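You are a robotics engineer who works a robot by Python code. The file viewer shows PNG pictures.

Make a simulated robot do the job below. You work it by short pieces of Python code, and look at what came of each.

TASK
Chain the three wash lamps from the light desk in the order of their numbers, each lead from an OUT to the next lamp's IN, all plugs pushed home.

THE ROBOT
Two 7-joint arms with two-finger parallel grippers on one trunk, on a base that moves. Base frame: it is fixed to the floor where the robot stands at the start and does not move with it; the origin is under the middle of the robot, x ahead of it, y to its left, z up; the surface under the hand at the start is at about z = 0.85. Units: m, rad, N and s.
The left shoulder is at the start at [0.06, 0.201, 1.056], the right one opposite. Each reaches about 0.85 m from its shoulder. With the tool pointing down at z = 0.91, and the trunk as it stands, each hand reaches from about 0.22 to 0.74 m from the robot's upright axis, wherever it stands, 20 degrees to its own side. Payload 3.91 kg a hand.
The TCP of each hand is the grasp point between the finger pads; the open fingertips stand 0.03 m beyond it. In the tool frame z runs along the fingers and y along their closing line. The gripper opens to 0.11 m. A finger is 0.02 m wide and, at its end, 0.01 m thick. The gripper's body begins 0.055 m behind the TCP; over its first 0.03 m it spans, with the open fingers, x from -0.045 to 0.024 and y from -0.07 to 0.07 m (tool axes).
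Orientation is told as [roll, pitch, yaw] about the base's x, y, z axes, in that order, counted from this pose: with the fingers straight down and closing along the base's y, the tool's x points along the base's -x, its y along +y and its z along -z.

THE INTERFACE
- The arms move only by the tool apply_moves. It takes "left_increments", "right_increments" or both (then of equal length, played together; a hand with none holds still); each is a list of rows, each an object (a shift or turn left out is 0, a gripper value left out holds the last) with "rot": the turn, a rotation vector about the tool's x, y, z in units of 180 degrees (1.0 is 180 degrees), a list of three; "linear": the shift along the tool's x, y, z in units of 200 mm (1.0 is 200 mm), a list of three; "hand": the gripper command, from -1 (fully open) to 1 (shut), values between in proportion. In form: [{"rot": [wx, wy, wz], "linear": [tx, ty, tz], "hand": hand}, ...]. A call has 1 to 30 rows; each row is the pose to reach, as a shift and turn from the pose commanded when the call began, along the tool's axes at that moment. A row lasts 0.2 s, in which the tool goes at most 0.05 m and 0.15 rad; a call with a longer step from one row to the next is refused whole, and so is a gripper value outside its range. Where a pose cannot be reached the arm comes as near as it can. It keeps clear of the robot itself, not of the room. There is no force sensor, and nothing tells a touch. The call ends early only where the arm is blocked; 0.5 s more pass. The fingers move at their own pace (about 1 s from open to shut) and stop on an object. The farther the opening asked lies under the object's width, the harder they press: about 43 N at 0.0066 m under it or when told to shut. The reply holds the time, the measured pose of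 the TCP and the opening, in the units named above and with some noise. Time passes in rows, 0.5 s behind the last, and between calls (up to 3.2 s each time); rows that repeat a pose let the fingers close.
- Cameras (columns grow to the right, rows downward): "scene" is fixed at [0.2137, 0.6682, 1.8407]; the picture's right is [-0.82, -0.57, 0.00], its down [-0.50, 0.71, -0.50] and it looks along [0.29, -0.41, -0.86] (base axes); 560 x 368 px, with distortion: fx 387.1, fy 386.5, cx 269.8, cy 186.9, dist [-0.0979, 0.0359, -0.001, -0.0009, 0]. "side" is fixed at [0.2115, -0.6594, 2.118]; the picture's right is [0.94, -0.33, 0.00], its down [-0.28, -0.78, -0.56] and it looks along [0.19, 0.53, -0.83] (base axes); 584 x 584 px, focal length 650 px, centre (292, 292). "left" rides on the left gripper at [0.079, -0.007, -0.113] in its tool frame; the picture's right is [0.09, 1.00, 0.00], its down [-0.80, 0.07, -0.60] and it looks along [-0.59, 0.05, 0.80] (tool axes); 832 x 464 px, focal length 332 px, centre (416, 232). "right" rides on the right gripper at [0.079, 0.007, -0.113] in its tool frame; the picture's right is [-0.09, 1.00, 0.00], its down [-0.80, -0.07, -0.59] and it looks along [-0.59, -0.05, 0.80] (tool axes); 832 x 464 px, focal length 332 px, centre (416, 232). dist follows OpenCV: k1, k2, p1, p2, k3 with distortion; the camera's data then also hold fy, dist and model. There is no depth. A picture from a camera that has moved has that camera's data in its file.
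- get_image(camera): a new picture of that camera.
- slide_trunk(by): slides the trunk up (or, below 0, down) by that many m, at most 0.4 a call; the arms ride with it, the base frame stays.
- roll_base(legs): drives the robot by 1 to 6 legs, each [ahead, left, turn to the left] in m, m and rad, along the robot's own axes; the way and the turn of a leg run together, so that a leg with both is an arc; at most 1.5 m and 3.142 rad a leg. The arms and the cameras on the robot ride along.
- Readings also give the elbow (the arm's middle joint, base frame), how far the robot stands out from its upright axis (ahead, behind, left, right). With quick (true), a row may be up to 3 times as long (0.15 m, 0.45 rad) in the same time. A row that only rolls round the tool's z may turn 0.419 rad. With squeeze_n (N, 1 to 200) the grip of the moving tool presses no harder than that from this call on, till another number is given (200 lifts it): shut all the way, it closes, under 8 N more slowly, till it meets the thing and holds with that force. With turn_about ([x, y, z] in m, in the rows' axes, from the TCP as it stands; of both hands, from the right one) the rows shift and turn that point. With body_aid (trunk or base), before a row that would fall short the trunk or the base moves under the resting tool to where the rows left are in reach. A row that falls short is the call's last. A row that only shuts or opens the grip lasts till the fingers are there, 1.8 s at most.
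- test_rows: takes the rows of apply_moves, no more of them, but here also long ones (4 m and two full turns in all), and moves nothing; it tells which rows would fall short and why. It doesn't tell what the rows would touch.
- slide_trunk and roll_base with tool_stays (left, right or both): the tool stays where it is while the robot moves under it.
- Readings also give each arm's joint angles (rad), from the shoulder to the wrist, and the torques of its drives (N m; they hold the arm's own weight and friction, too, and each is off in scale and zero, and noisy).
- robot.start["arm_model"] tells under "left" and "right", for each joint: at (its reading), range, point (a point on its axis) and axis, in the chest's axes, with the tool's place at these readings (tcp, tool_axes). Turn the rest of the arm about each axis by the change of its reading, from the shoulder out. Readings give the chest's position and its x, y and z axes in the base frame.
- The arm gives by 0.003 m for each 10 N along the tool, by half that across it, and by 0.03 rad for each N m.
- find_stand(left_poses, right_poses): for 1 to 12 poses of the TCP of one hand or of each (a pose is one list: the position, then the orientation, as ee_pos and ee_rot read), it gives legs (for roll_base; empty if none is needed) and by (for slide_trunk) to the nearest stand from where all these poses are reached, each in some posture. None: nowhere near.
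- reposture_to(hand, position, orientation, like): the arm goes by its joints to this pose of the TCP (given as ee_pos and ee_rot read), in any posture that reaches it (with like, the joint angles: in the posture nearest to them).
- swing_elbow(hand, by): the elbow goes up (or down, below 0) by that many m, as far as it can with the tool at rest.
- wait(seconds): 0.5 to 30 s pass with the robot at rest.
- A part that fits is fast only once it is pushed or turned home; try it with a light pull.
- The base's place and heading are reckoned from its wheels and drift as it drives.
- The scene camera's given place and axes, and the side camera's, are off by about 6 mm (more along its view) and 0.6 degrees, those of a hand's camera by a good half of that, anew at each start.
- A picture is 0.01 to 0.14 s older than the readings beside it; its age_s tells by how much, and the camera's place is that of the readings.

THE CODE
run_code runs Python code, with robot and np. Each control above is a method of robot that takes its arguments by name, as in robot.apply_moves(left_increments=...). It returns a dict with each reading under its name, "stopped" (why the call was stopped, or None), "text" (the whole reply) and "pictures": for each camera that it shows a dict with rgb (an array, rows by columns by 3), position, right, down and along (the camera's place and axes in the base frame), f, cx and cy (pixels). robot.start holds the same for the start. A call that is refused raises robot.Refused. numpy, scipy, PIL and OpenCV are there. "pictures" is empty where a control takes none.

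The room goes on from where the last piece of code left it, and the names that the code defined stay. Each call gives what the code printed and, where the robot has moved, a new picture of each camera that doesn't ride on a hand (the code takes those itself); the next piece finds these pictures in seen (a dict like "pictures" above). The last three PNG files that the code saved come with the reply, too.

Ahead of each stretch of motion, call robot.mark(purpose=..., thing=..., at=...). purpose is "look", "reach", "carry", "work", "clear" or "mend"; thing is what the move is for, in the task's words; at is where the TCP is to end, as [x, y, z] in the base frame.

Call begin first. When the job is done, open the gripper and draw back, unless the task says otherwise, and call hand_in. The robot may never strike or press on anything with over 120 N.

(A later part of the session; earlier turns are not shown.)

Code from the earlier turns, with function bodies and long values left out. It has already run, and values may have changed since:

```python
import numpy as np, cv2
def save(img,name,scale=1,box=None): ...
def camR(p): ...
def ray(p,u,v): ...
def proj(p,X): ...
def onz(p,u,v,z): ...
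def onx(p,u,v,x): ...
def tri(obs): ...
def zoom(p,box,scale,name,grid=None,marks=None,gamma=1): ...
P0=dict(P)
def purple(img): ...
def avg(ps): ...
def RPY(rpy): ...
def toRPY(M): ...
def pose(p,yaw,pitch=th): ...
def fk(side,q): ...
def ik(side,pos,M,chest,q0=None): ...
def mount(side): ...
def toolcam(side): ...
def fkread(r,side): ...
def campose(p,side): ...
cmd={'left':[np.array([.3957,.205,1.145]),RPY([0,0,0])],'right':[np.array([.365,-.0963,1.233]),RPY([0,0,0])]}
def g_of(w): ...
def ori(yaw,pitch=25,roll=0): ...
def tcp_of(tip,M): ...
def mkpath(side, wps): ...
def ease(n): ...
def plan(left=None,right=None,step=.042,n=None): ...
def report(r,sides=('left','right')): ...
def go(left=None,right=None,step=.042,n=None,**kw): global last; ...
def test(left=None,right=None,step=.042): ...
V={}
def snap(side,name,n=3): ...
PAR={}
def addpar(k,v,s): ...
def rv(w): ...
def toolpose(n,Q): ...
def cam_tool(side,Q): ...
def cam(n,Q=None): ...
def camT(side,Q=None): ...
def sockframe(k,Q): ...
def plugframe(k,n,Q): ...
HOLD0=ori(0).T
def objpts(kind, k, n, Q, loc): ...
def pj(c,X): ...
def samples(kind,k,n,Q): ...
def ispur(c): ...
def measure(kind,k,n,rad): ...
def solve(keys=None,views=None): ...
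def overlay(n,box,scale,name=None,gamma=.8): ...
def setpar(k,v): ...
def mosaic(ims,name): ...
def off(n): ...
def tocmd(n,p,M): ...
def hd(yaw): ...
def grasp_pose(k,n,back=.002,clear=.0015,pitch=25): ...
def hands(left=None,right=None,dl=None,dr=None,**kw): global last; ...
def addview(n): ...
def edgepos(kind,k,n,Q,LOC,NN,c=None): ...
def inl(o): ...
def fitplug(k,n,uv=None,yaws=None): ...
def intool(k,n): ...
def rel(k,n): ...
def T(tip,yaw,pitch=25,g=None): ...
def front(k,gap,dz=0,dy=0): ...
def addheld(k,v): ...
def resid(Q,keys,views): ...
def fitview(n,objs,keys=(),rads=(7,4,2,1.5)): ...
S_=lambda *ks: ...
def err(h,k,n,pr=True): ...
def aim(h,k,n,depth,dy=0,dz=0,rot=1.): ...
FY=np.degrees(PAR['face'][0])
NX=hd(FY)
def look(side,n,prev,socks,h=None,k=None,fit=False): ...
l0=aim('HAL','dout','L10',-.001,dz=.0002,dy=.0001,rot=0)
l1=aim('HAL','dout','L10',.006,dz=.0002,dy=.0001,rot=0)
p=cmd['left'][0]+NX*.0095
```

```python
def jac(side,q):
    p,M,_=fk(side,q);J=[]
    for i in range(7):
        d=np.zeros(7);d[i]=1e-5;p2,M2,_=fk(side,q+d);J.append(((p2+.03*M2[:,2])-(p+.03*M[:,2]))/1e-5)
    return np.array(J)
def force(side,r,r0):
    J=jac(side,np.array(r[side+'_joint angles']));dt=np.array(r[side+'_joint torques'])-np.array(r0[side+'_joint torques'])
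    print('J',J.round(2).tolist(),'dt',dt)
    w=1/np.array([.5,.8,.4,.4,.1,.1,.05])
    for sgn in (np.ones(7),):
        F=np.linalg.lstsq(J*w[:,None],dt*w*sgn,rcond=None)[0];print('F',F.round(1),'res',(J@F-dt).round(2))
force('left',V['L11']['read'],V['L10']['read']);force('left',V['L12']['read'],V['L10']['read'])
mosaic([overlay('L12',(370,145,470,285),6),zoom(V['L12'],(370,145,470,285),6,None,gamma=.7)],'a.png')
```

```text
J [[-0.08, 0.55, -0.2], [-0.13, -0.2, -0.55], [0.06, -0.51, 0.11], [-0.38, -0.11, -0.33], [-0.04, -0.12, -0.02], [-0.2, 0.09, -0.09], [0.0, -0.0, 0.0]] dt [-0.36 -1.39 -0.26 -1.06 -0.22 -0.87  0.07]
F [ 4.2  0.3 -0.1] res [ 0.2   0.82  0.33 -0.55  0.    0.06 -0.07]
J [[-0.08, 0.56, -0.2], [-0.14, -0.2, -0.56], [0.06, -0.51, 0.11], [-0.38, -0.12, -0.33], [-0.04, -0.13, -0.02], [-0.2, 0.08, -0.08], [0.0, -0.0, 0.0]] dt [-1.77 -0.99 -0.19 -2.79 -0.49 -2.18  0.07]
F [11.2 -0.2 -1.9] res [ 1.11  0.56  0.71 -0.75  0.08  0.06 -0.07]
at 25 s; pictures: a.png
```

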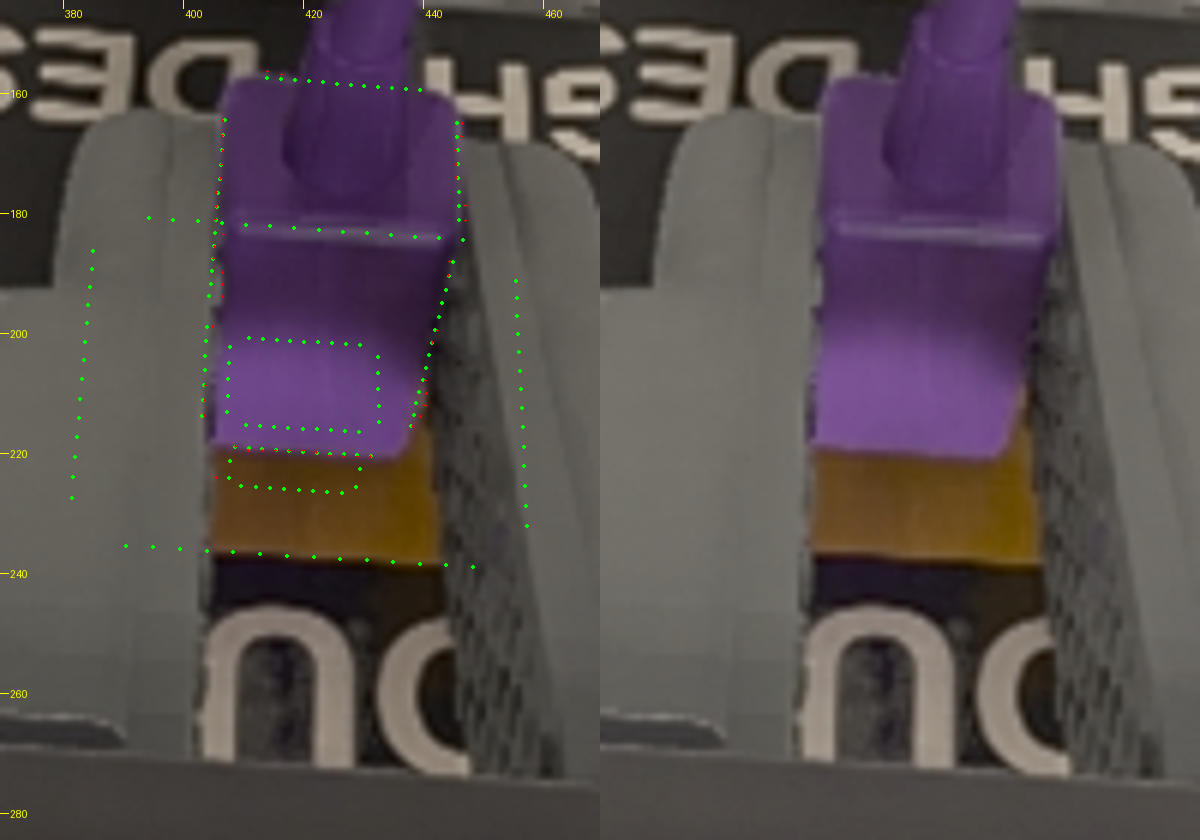

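```python
def fx(side,r,r0):
    J=jac(side,np.array(r[side+'_joint angles']));dt=np.array(r[side+'_joint torques'])-np.array(r0[side+'_joint torques'])
    w=1/np.array([.5,.8,.4,.4,.1,.1,.05]);F=np.linalg.lstsq(J*w[:,None],dt*w,rcond=None)[0];print(side,'force',F.round(1));return F
p=cmd['left'][0]+NX*.0025
r=go([(p,cmd['left'][1],None)],None,n=2)
look('left','L13','L12',['3out','2in'],'HAL','dout');fx('left',r,V['L10']['read'])
mosaic([overlay('L13',(370,145,470,285),6),zoom(V['L13'],(370,145,470,285),6,None,gamma=.7)],'a.png')
```

```text
t 25.7 stopped None
left cmd [0.6495 0.2327 0.9248] read-cmd mm [-7.2  0.7  0.8] fk-cmd [-9.2 -1.5  1.8] rot [0.003 0.015 0.001] w 0.017 tq [-6.45, -17.62, 2.48, -9.75, -0.77, -4.2, -0.08]
L13 [('3out', (72, 84)), ('2in', (67, 89))]
held inliers (29, 78)
HAL dout L13 tip (in,left,up) mm [12.75  0.29 -0.62] rot deg [0.38 0.6  0.19]
left force [19.6 -0.  -4.3]
at 26 s; pictures: scene, side, a.png
```

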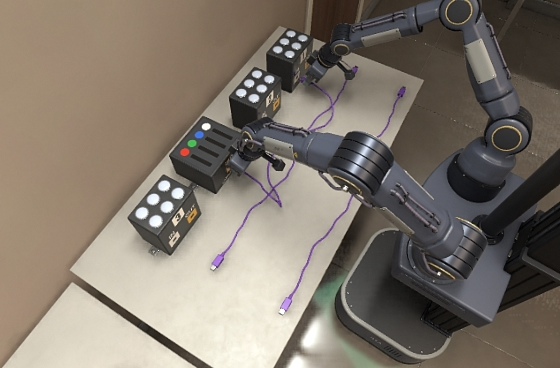

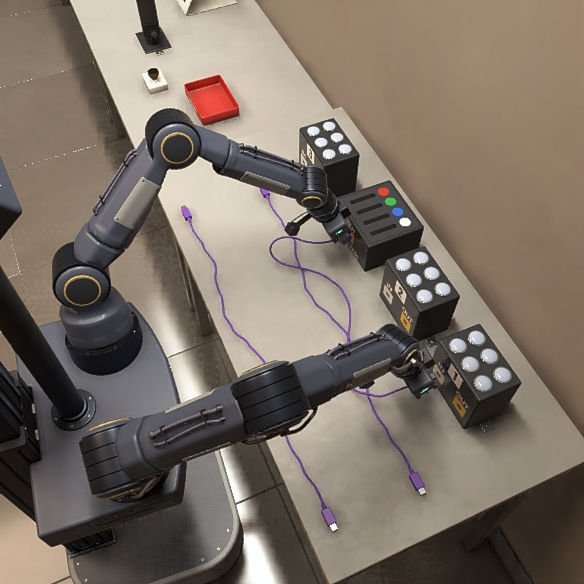

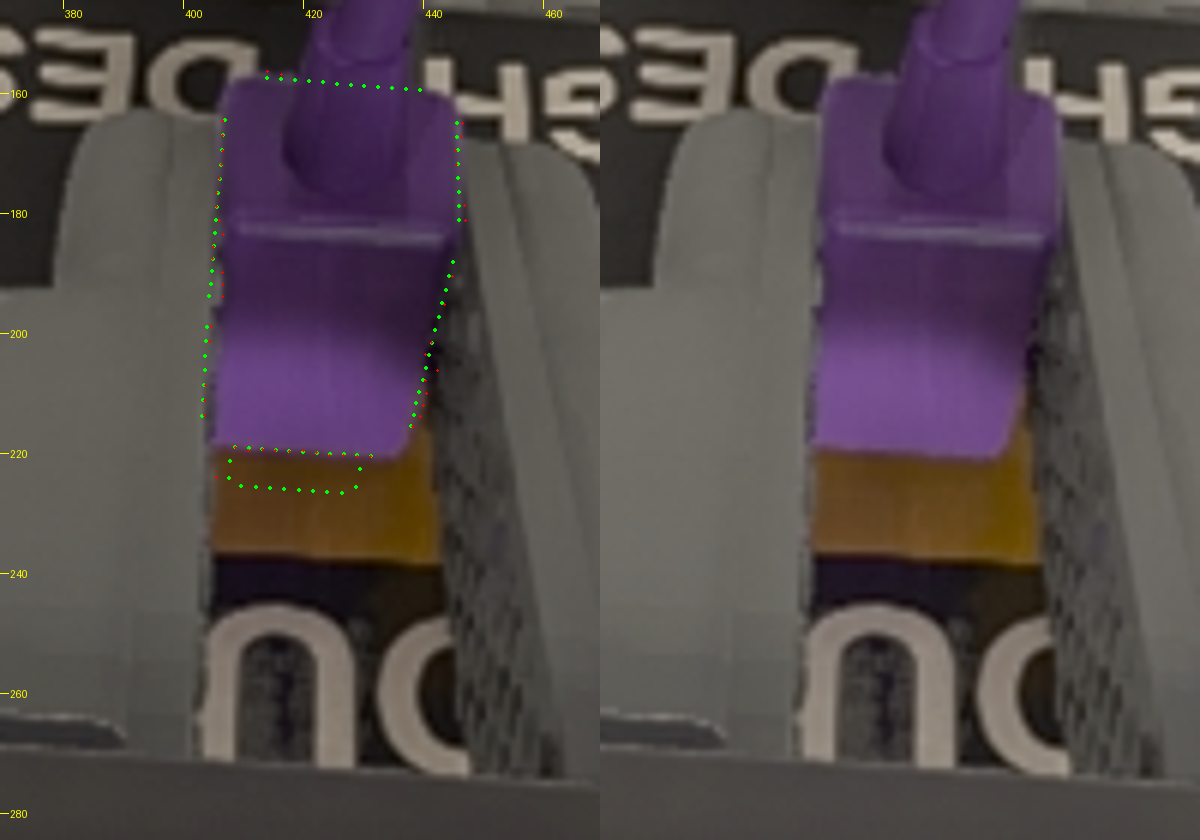

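```python
p=cmd['left'][0]-NX*.0065
r=go([(p,cmd['left'][1],None)],None,n=3)
look('left','L14','L12',['3out','2in'],'HAL','dout');fx('left',r,V['L10']['read'])
mosaic([overlay('L14',(370,145,470,285),6),zoom(V['L14'],(370,145,470,285),6,None,gamma=.7)],'a.png')
```

```text
t 26.5 stopped None
left cmd [0.643  0.2321 0.9248] read-cmd mm [-1.   1.4  0.4] fk-cmd [-3.4 -0.   0.6] rot [0.001 0.004 0.001] w 0.017 tq [-6.4, -18.09, 1.83, -5.6, -0.27, -0.93, -0.07]
L14 [('3out', (72, 84)), ('2in', (66, 89))]
held inliers (28, 78)
HAL dout L14 tip (in,left,up) mm [12.78  0.33 -0.52] rot deg [ 0.28 -0.02  0.1 ]
left force [1.3 0.6 2.5]
at 26 s; pictures: scene, side, a.png
```

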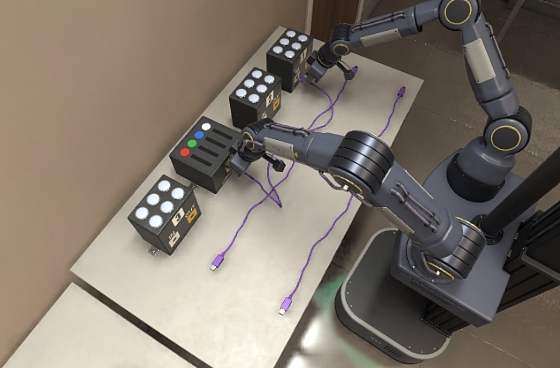

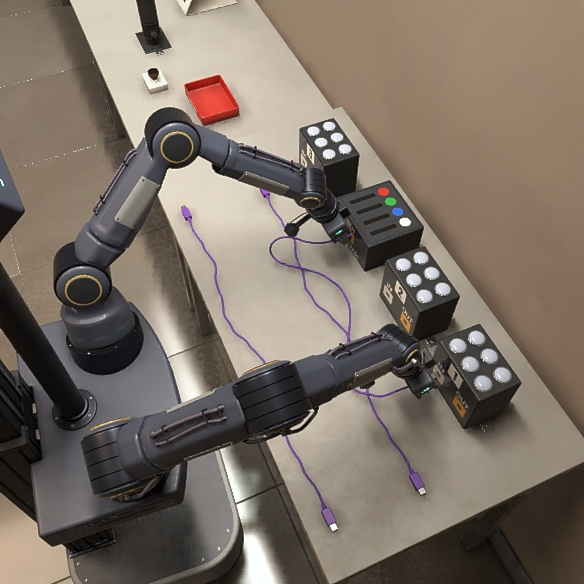

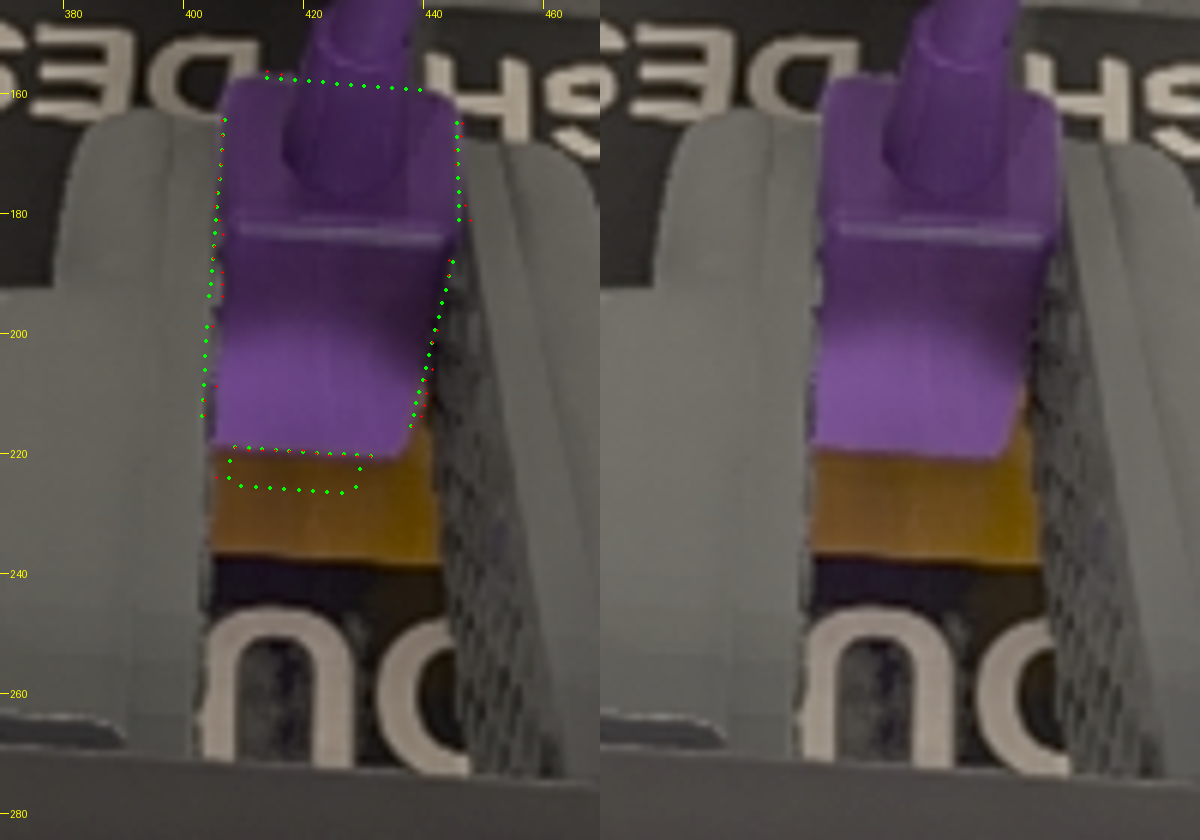

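```python
p=cmd['left'][0]-NX*.0015
rr=aim('HAR','1in','R10',-.002,dz=-.0001,rot=0)
robot.mark(purpose='work',thing='first lead (light pull at desk OUT, plug into lamp 1 IN)',at=list(map(float,rr[0]+.014*NX)))
r=go([(p,cmd['left'][1],None)],[rr],n=2)
look('left','L15','L14',['3out','2in'],'HAL','dout');fx('left',r,V['L10']['read'])
look('right','R15','R10',['1out','2out','2in','1in'],'HAR','1in')
mosaic([overlay('L15',(370,145,470,285),6),overlay('R15',(370,145,470,285),6)],'a.png')
```

```text
t 27.1 stopped None
left cmd [0.6415 0.232  0.9248] read-cmd mm [0.3 1.5 0.2] fk-cmd [-1.5  0.3  1.4] rot [ 0.002 -0.003  0.001] w 0.017 tq [-6.37, -17.72, 1.63, -4.72, -0.06, -0.1, -0.02]
right cmd [ 0.6629 -0.1771  0.9241] read-cmd mm [ 0.2 -0.1  0.5] fk-cmd [-2.9 -0.1  2.3] rot [ 0.003  0.006 -0.001] w 0.0167 tq [-7.47, -22.52, 3.16, -4.56, -0.14, -0.5, -0.08]
L15 [('3out', (72, 84)), ('2in', (68, 89))]
held inliers (32, 78)
HAL dout L15 tip (in,left,up) mm [12.75  0.32 -0.48] rot deg [ 0.22 -0.36  0.08]
left force [-3.3  0.6  3.9]
R15 [('1out', (82, 82)), ('2out', (75, 84)), ('2in', (39, 86)), ('1in', (11, 82))]
held inliers (29, 77)
HAR 1in R15 tip (in,left,up) mm [-1.56  0.32  0.27] rot deg [ 0.15 -0.02  0.11]
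at 27 s; pictures: scene, side, a.png
```

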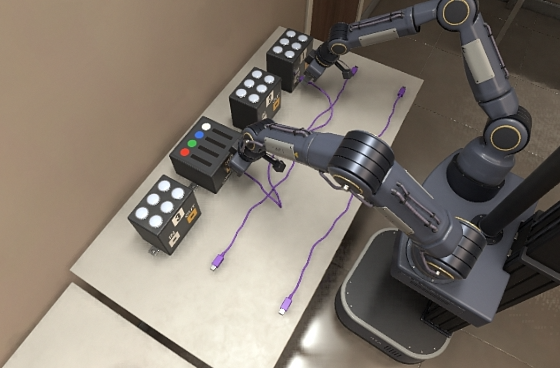

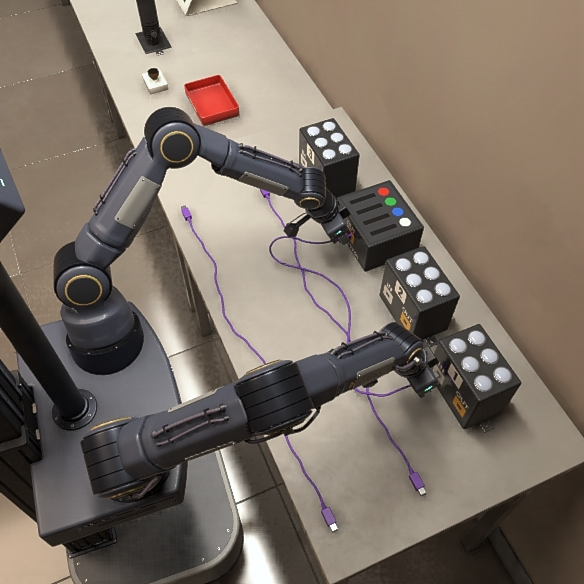

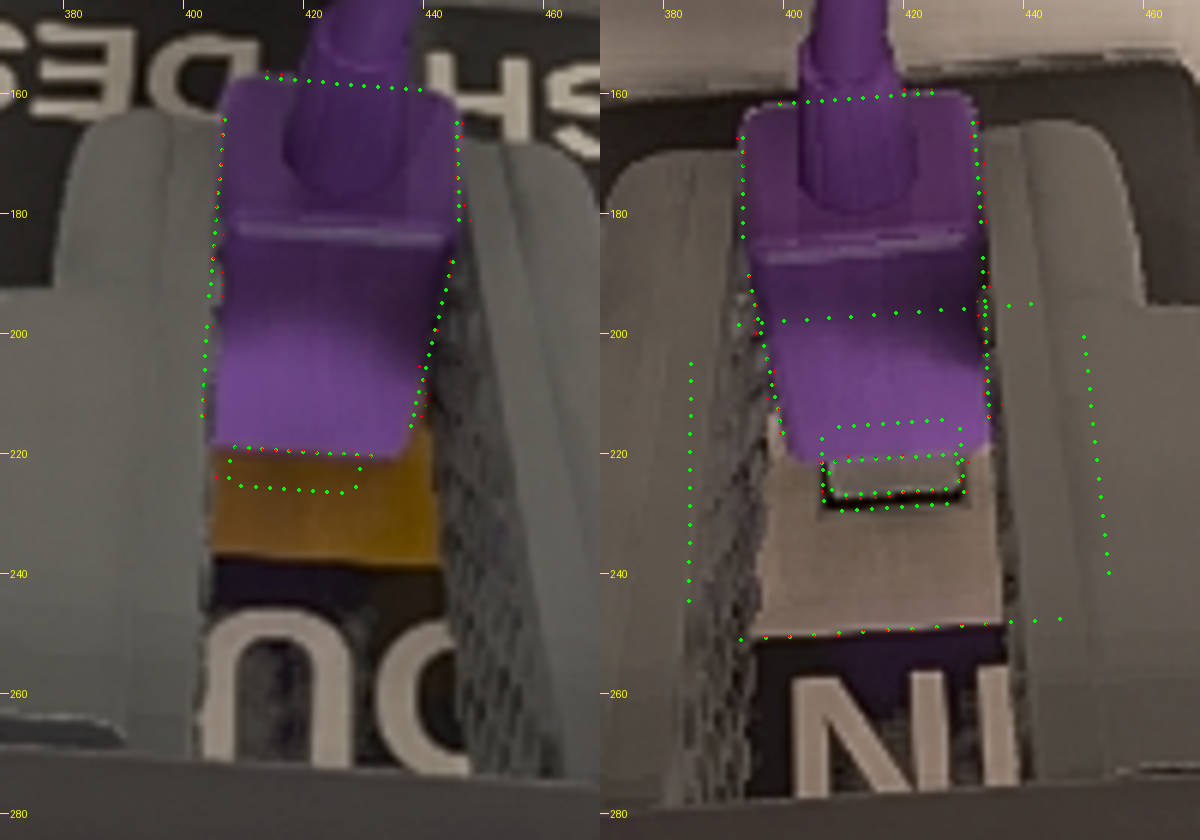

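```python
rr=aim('HAR','1in','R15',.0172,dz=-.0001,dy=.0001,rot=0);r0=aim('HAR','1in','R15',0,dz=-.0001,dy=.0001,rot=0)
r=go([(cmd['left'][0]+NX*.0005,cmd['left'][1],g_of(.036))],[r0,rr],n=7)
look('right','R16','R15',['1out','2out','2in'],'HAR','1in');fx('right',r,V['R15']['read'])
a=snap('left','L16')
mosaic([zoom(a,(350,145,490,285),6,None,gamma=.7),overlay('R16',(370,145,470,285),6)],'a.png')
```

```text
t 29.3 stopped None
left cmd [0.642  0.2321 0.9248] read-cmd mm [-1.1 -0.7  1.2] fk-cmd [-3.1  1.   1.9] rot [-0.    -0.005 -0.005] w 0.0359 tq [-5.89, -16.39, 1.84, -5.32, -0.12, -0.51, -0.03]
right cmd [ 0.6816 -0.1758  0.9237] read-cmd mm [-7.6 -0.4  0.9] fk-cmd [-8.7 -0.1  3.3] rot [-0.002  0.011 -0.003] w 0.0167 tq [-9.12, -22.82, 3.77, -7.41, -0.68, -3.14, -0.05]
R16 [('1out', (79, 82)), ('2out', (76, 87)), ('2in', (18, 90))]
held inliers (24, 77)
HAR 1in R16 tip (in,left,up) mm [11.32 -0.11  0.32] rot deg [-0.06  0.24  0.01]
right force [13.9  2.2 -3.4]
at 29 s; pictures: scene, side, a.png
```

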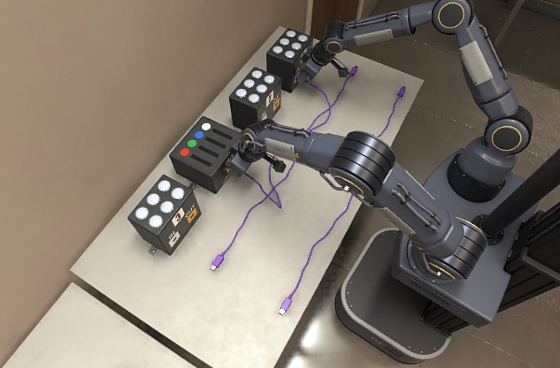

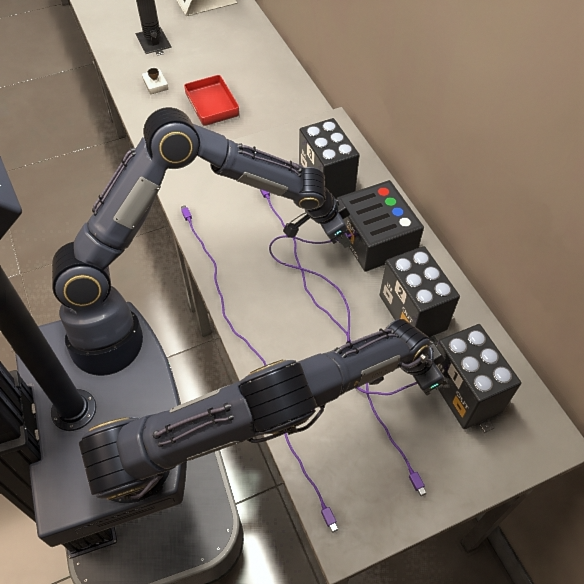

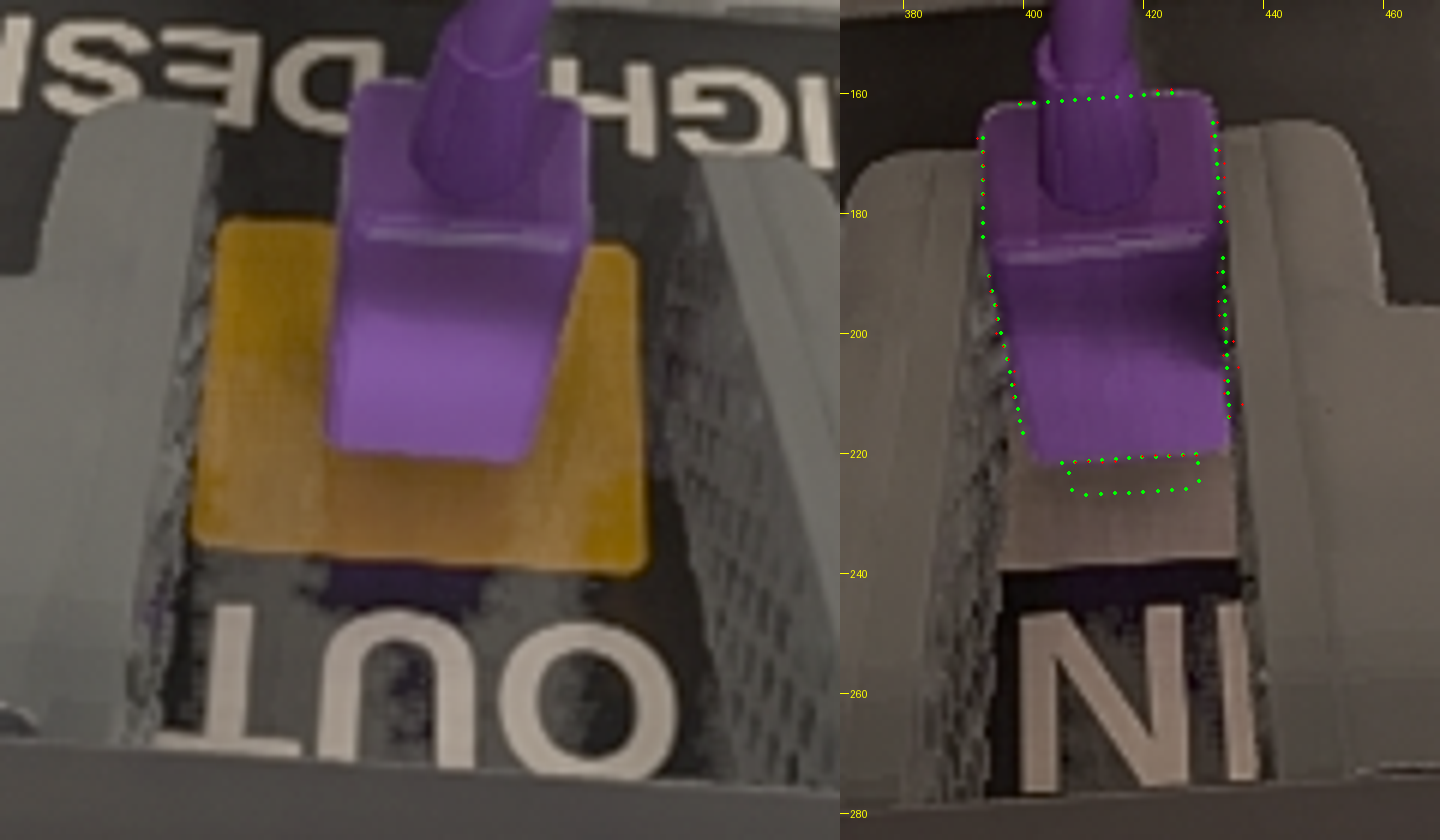

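```python
r=go(None,[(cmd['right'][0]-NX*.008,cmd['right'][1],None)],n=3)
look('right','R17','R15',['1out','2out','2in'],'HAR','1in');fx('right',r,V['R15']['read'])
mosaic([overlay('R17',(370,145,470,285),6),zoom(robot.get_image(camera='side')['pictures']['side'],(220,150,480,520),2.4,None,20)],'a.png')
```

```text
t 30.2 stopped None
right cmd [ 0.6736 -0.1765  0.9237] read-cmd mm [0.6 0.2 0.4] fk-cmd [0.5 0.4 2.6] rot [-0.002 -0.005 -0.001] w 0.0167 tq [-8.74, -21.26, 3.4, -3.35, 0.08, -0.07, -0.02]
R17 [('1out', (80, 82)), ('2out', (76, 87)), ('2in', (17, 90))]
held inliers (22, 77)
HAR 1in R17 tip (in,left,up) mm [11.31 -0.11  0.39] rot deg [-0.12 -0.63  0.01]
right force [-2.6  1.1 -0.4]
at 30 s; pictures: scene, side, a.png
```

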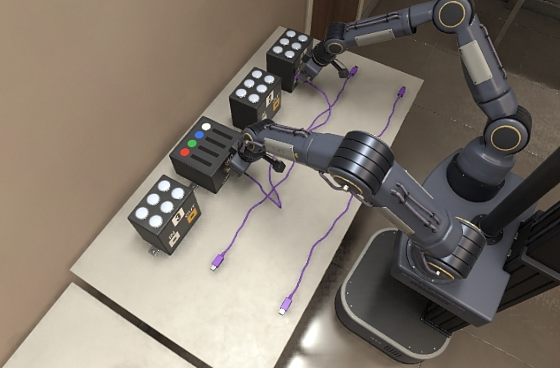

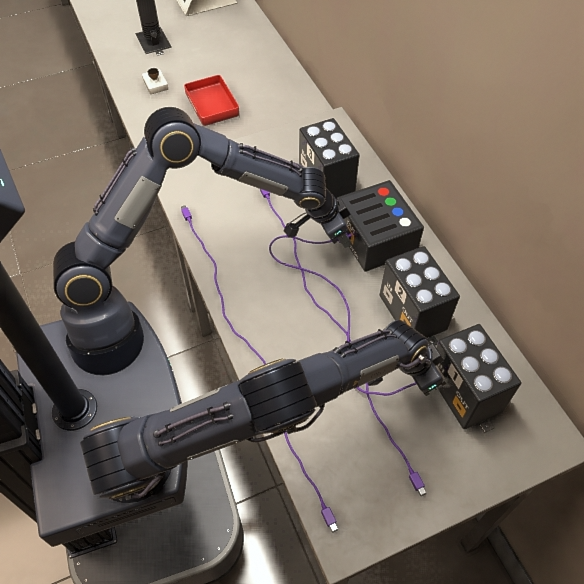

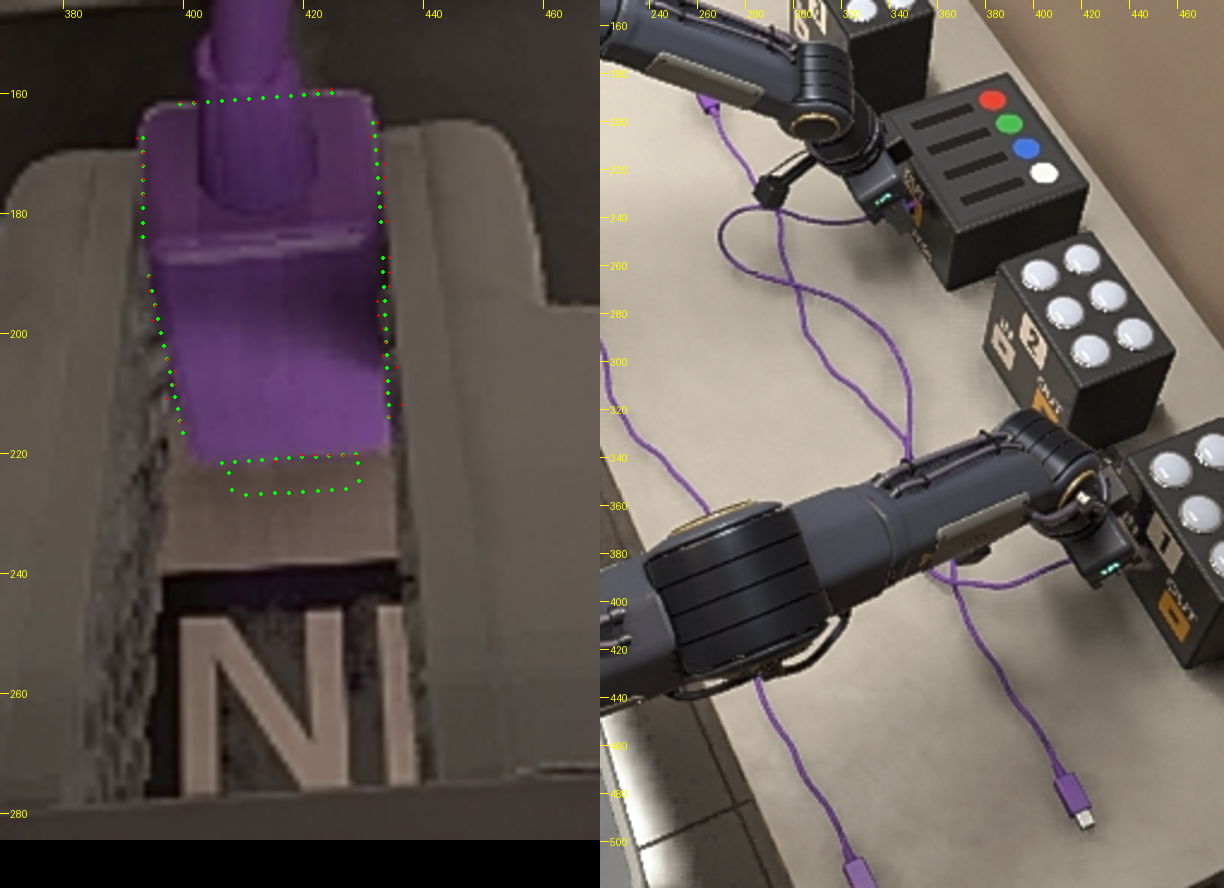

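```python
def blobs(p,k=5):
    m=cv2.morphologyEx(purple(p['rgb']),cv2.MORPH_OPEN,cv2.getStructuringElement(cv2.MORPH_ELLIPSE,(k,k)))
    N,lab,s_,ce=cv2.connectedComponentsWithStats(m);return [(ce[i].round(1).tolist(),int(s_[i,4])) for i in range(1,N)]
for c in('scene','side'): print(c,blobs(P0[c]),'\n now',blobs(seen[c]))
OL=np.array([-.0003,.0005,.0009]);OR=np.array([-.0018,-.0006,.0008])
def gp(k,o,clear=.0018,back=.002):
    x,y,a=PAR[k];a=np.degrees(a);M=ori(a)
    return tcp_of(np.array([x,y,PAR['table'][0]+clear+.0042])-back*hd(a),M)-o,M,a
pL,ML,aL=gp('BL',OL);pR,MR,aR=gp('BR',OR);print(pL,aL,pR,aR)
G=g_of(.04)
tl=cmd['left'][0]+.03*cmd['left'][1][:,2];tr=cmd['right'][0]+.03*cmd['right'][1][:,2]
wl=[T(tl+[-.018,-.001,.035],FY,g=G),T([.565,.32,.955],40),(pL+[0,-.012,.045],ori(aL-4),None),(pL,ML,None)]
wr=[T(tr+[-.018,-.001,.035],FY,g=G),T([.605,-.25,.955],-35),(pR+[0,.012,.045],ori(aR+4),None),(pR,MR,None)]
test(wl,wr,.04)
```

```text
scene [([312.1, 82.0], 44), ([401.5, 91.5], 34), ([218.0, 259.9], 88), ([176.6, 293.4], 94), ([286.4, 302.6], 89)] 
 now [([353.5, 70.0], 30), ([401.5, 91.0], 30), ([218.0, 259.9], 87), ([286.5, 302.7], 91)]
side [([260.4, 154.5], 79), ([263.9, 189.4], 60), ([186.1, 213.2], 81), ([427.0, 404.8], 139), ([416.1, 479.7], 153), ([327.8, 514.9], 159)] 
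 now [([265.0, 192.6], 50), ([186.1, 213.2], 81), ([416.1, 479.4], 152), ([327.8, 514.9], 157)]
[0.5327 0.4612 0.8825] 92.99043651760019 [ 0.5784 -0.3396  0.8826] -86.62414571273479
17 rows every row is in reach
at 30 s; pictures: scene, side
```

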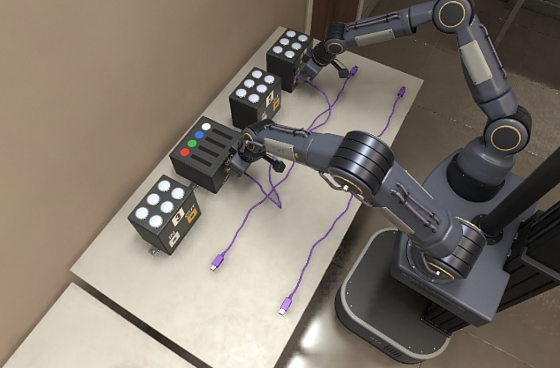

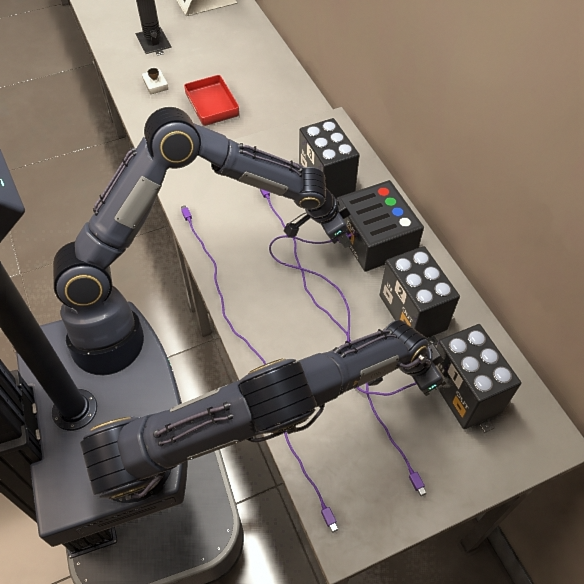

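```python
robot.mark(purpose='clear',thing='first lead',at=list(map(float,wr[0][0])))
hands(right=g_of(.036))
b=snap('right','R18')
robot.mark(purpose='reach',thing='second lead (plugs at both ends)',at=list(map(float,pR)))
r=go(wl,wr,.036)
a=snap('left','L19');c=snap('right','R19');addview('L19');addview('R19')
for n,k in(('L19','BL'),('R19','BR')):
    fitview(n,[('plug',k)],[],(7,4,2,1.5));rel(k,n);t,M=toolpose(n,PAR);print('corner',(t+M@[.01,0,.03])[2]-PAR['table'][0],PAR['v_'+n])
mosaic([overlay('L19',(360,130,480,260),4),overlay('R19',(360,130,480,260),4),zoom(b,(360,145,480,275),4,None,gamma=.7)],'a.png')
```

```text
t 30.9 stopped None
right cmd [ 0.6736 -0.1765  0.9237] read-cmd mm [-1.9  0.5  0.5] fk-cmd [-3.2  0.1  1.4] rot [ 0.003 -0.002 -0.006] w 0.0359 tq [-7.56, -22.65, 3.42, -4.94, -0.07, -0.39, -0.08]
t 35.9 stopped None
left cmd [0.5327 0.4612 0.8825] read-cmd mm [-1.3  1.8  2.3] fk-cmd [-3.   0.9  3.3] rot [ 0.001 -0.002 -0.004] w 0.0397 tq [-6.37, -16.14, -1.53, -4.41, -0.37, -0.11, 0.02]
right cmd [ 0.5784 -0.3396  0.8826] read-cmd mm [-0.8  0.4  1.4] fk-cmd [-2.9  0.6  2.3] rot [-0.001  0.001 -0.002] w 0.0399 tq [-7.89, -21.77, -0.47, -4.36, -0.47, 0.09, -0.01]
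L19 [('BL', (65, 77))]
BL from fingertip (fwd,left,up) mm [ 1.8  0.3 -0.5] rot deg [0.1 0.  0.2]
corner 0.0035713797426697447 [ 0.0002  0.0002  0.0019  0.0022 -0.0017 -0.0026]
R19 [('BR', (48, 76))]
BR from fingertip (fwd,left,up) mm [ 3.2 -1.2  0.6] rot deg [ 0.  0. -0.]
corner 0.002535728932708592 [ 0.0008  0.001   0.0007  0.0006 -0.0001  0.0006]
at 36 s; pictures: scene, side, a.png
```

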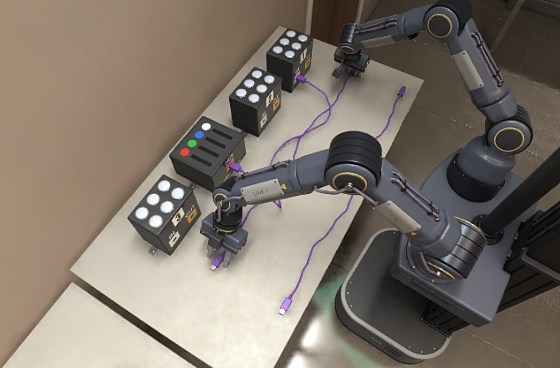

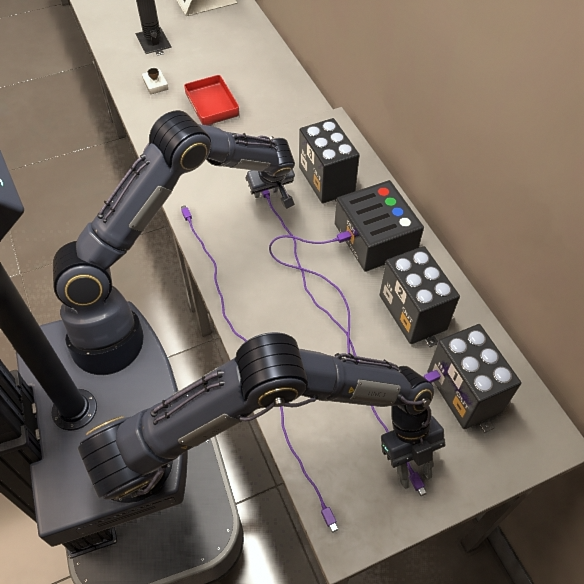

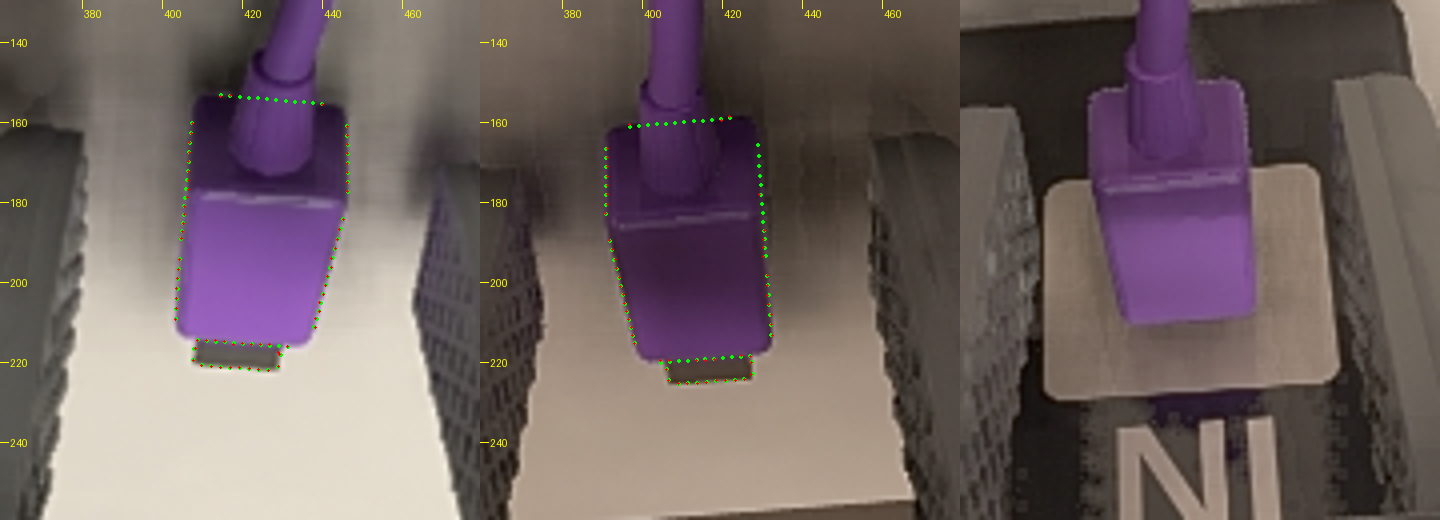

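```python
r=hands(1,1,dl=np.array([0,0,-.0016]),dr=np.array([-.001,-.0005,-.0009]))
a=snap('left','L20');b=snap('right','R20');addview('L20');addview('R20')
addheld('HBL',intool('BL','L19')+np.r_[HOLD0@[0,0,.0016],0,0,0]);addheld('HBR',intool('BR','R19')+np.r_[HOLD0@[-.0005,0,.0009],0,0,0])
fitview('L20',[('plug','HBL')],['HBL'],(3,3,2,1.5));fitview('R20',[('plug','HBR')],['HBR'],(3,3,2,1.5))
rel('HBL','L20');rel('HBR','R20')
mosaic([overlay('L20',(370,140,470,240),6),overlay('R20',(370,140,470,240),6)],'a.png')
def pre(h,k,depth,o):
    v=PAR[h];s,Ms=sockframe(k,PAR);d=PAR['plug']
    M=Ms@(HOLD0@rv(v[3:]*[0,.5,.5])).T
    tipT=v[:3]+HOLD0@rv(v[3:])@[d[0]/2+d[3],0,0]
    return (s+Ms@[depth,0,0]-M@tipT-o,M,None)
OL2=np.array([-.0015,.0005,.0008]);OR2=np.array([-.001,-.0005,.0008])
wl=[T([.529,.467,.895],91),T([.465,.38,.96],62),T([.47,.21,.975],27),T([.565,.06,.935],7),pre('HBL','2in',-.035,OL2),pre('HBL','2in',-.008,OL2)]
wr=[T([.575,-.347,.895],-85),T([.54,-.315,.95],-52),T([.575,-.272,.94],-8),pre('HBR','1out',-.035,OR2),pre('HBR','1out',-.008,OR2)]
test(wl,wr,.036)
```

```text
t 37.0 stopped None
left cmd [0.5327 0.4612 0.8809] read-cmd mm [-1.8  0.2  2.3] fk-cmd [-2.3  0.1  3.7] rot [ 0.001 -0.001 -0.003] w 0.0165 tq [-6.19, -16.21, -1.53, -4.68, -0.33, 0.01, 0.0]
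right cmd [ 0.5774 -0.3401  0.8817] read-cmd mm [-0.5  0.7  0.8] fk-cmd [-3.2 -0.1  1.8] rot [0.    0.002 0.   ] w 0.0167 tq [-7.92, -21.36, -0.41, -4.37, -0.42, 0.08, -0.01]
L20 [('HBL', (33, 77))]
R20 [('HBR', (41, 77))]
HBL from fingertip (fwd,left,up) mm [2.4 0.1 1.4] rot deg [ 0.2 -0.1 -0.5]
HBR from fingertip (fwd,left,up) mm [ 2.1 -0.2  1.5] rot deg [ 0.2 -0.3  0. ]
22 rows every row is in reach
at 37 s; pictures: scene, side, a.png
```

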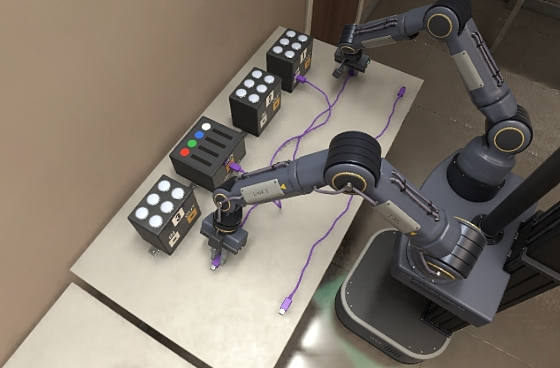

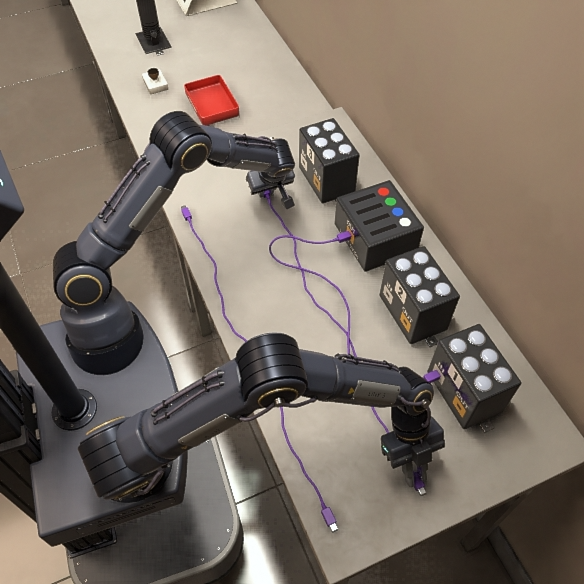

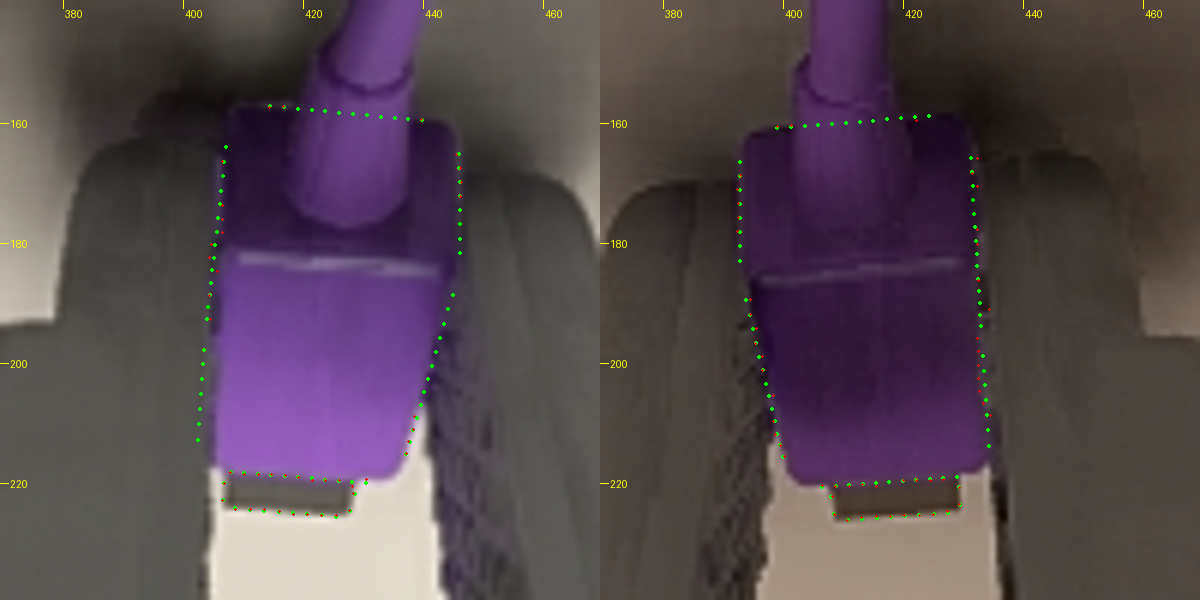

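```python
robot.mark(purpose='carry',thing='second lead (lamp 1 OUT to lamp 2 IN)',at=list(map(float,wr[-1][0])))
r=go(wl,wr,.034)
a=snap('left','L21');b=snap('right','R21');addview('L21');addview('R21')
zoom(a,(0,0,832,464),1.6,'a.png',50);zoom(b,(0,0,832,464),1.6,'b.png',50)
```

```text
t 42.8 stopped None
left cmd [0.6391 0.0406 0.9246] read-cmd mm [-1.8 -0.1  2.4] fk-cmd [-1.7 -2.   3.2] rot [-0.     0.001  0.003] w 0.0165 tq [-6.49, -17.58, 1.23, -5.19, -0.21, -0.4, 0.02]
right cmd [ 0.664  -0.2579  0.9244] read-cmd mm [ 0.4 -1.2  0.9] fk-cmd [-1.  -0.8  2.2] rot [ 0.005 -0.001  0.004] w 0.0167 tq [-7.73, -23.43, 3.06, -4.6, -0.13, -0.44, -0.01]
at 43 s; pictures: scene, side, a.png, b.png
```

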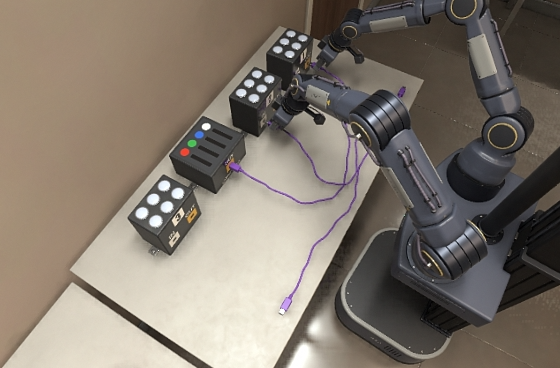

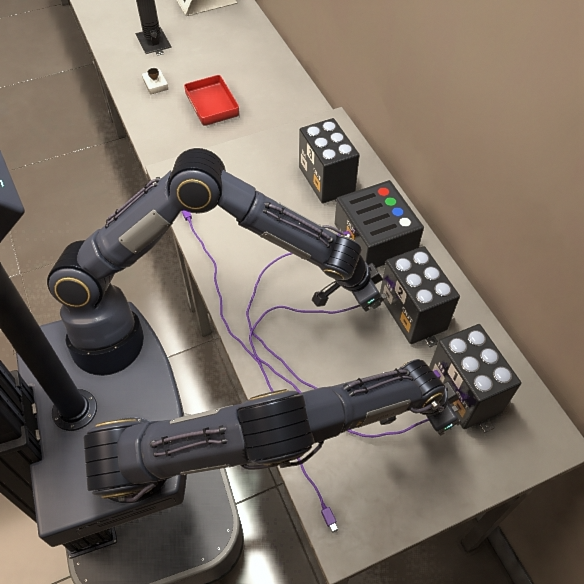

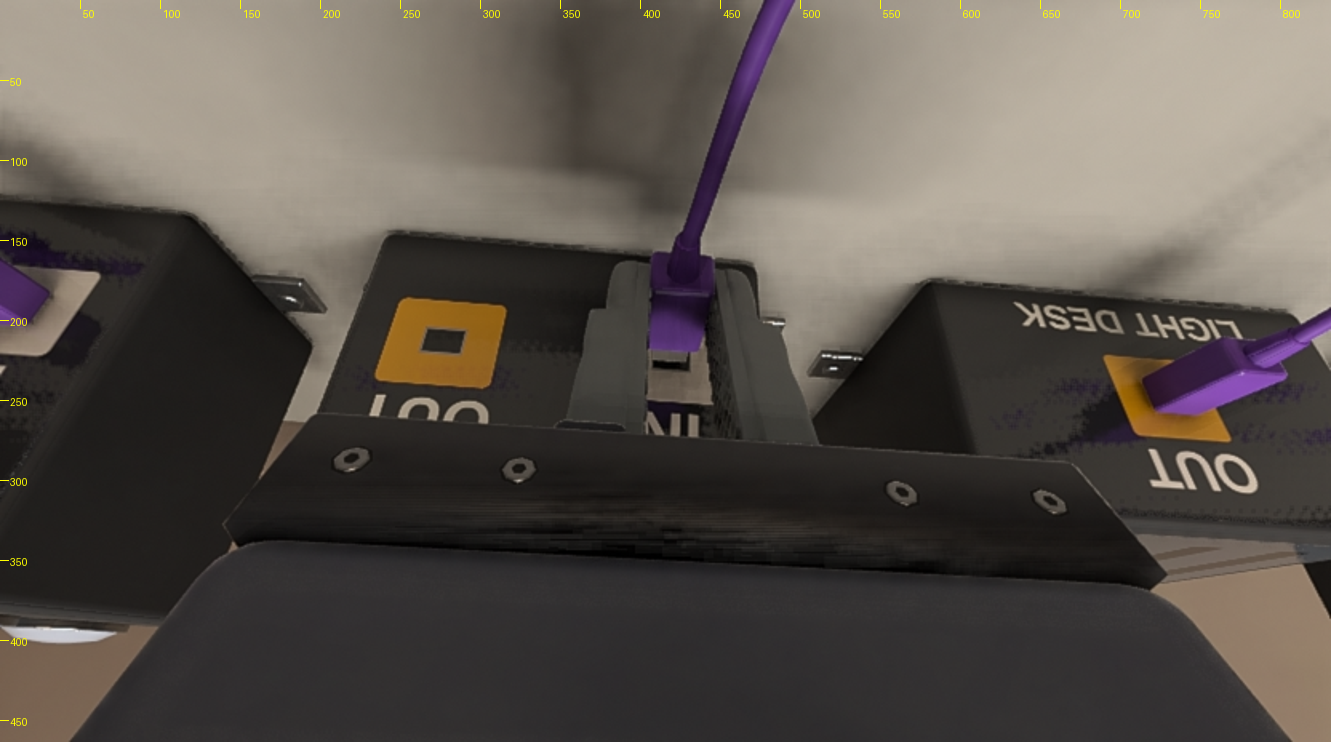

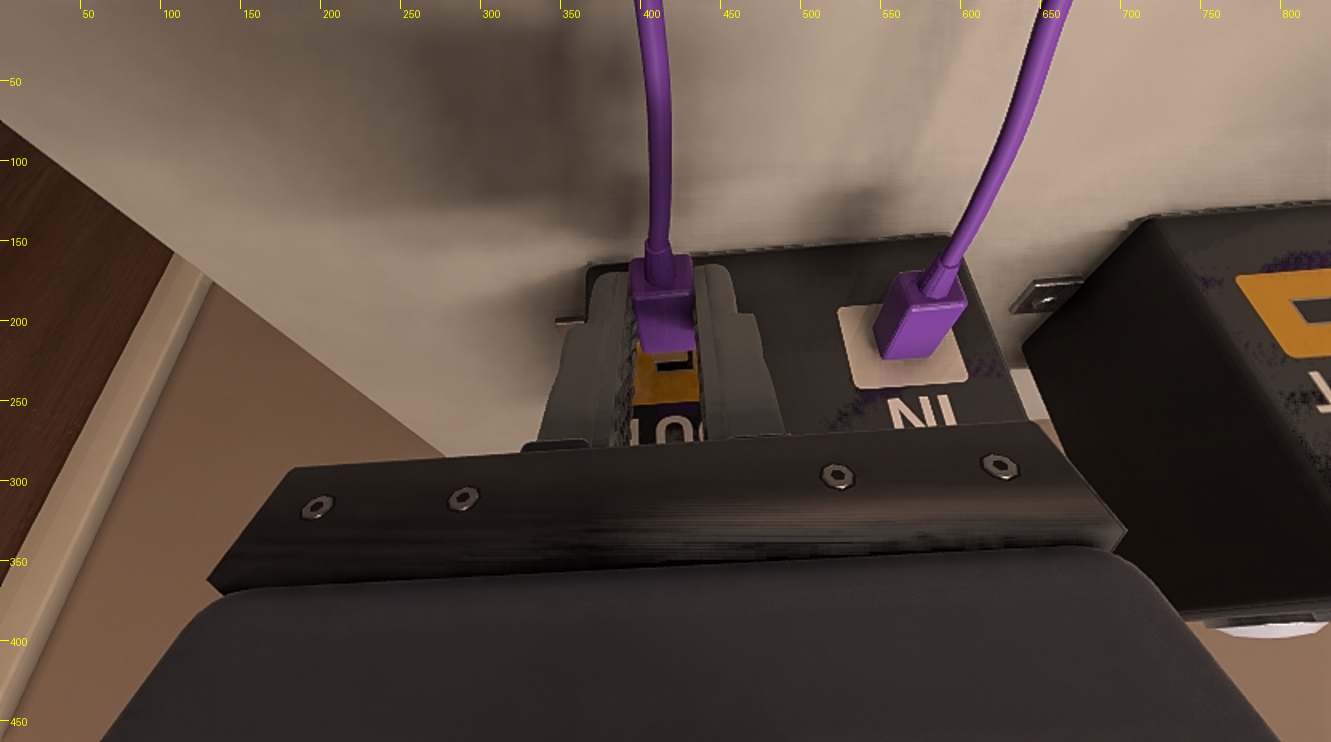

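```python
fitview('L21',S_('2out','2in','dout','1in')+[('plug','HBL')]);fitview('R21',S_('1out','1in','2out')+[('plug','HBR')])
solve(['HBL','v_L20','v_L21'],['L20','L21']);solve(['HBR','v_R20','v_R21'],['R20','R21'])
err('HBL','2in','L21');err('HBR','1out','R21');rel('HBL','L21');rel('HBR','R21')
mosaic([overlay('L21',(370,145,470,285),6),overlay('R21',(370,145,470,285),6)],'a.png')
```

```text
L21 [('2out', (81, 83)), ('2in', (13, 82)), ('dout', (46, 80)), ('1in', (24, 86)), ('HBL', (21, 77))]
R21 [('1out', (14, 82)), ('1in', (40, 82)), ('2out', (43, 86)), ('HBR', (36, 77))]
HBL 2in L21 tip (in,left,up) mm [-6.26 -1.05  1.05] rot deg [ 0.06 -0.79  0.26]
HBR 1out R21 tip (in,left,up) mm [-6.98 -0.75  1.17] rot deg [ 0.34 -0.56 -0.09]
HBL from fingertip (fwd,left,up) mm [3.  0.2 0.8] rot deg [ 0.1 -0.9  0. ]
HBR from fingertip (fwd,left,up) mm [ 2.  -0.1  1.5] rot deg [ 0.2 -0.7 -0.1]
at 43 s; pictures: a.png
```

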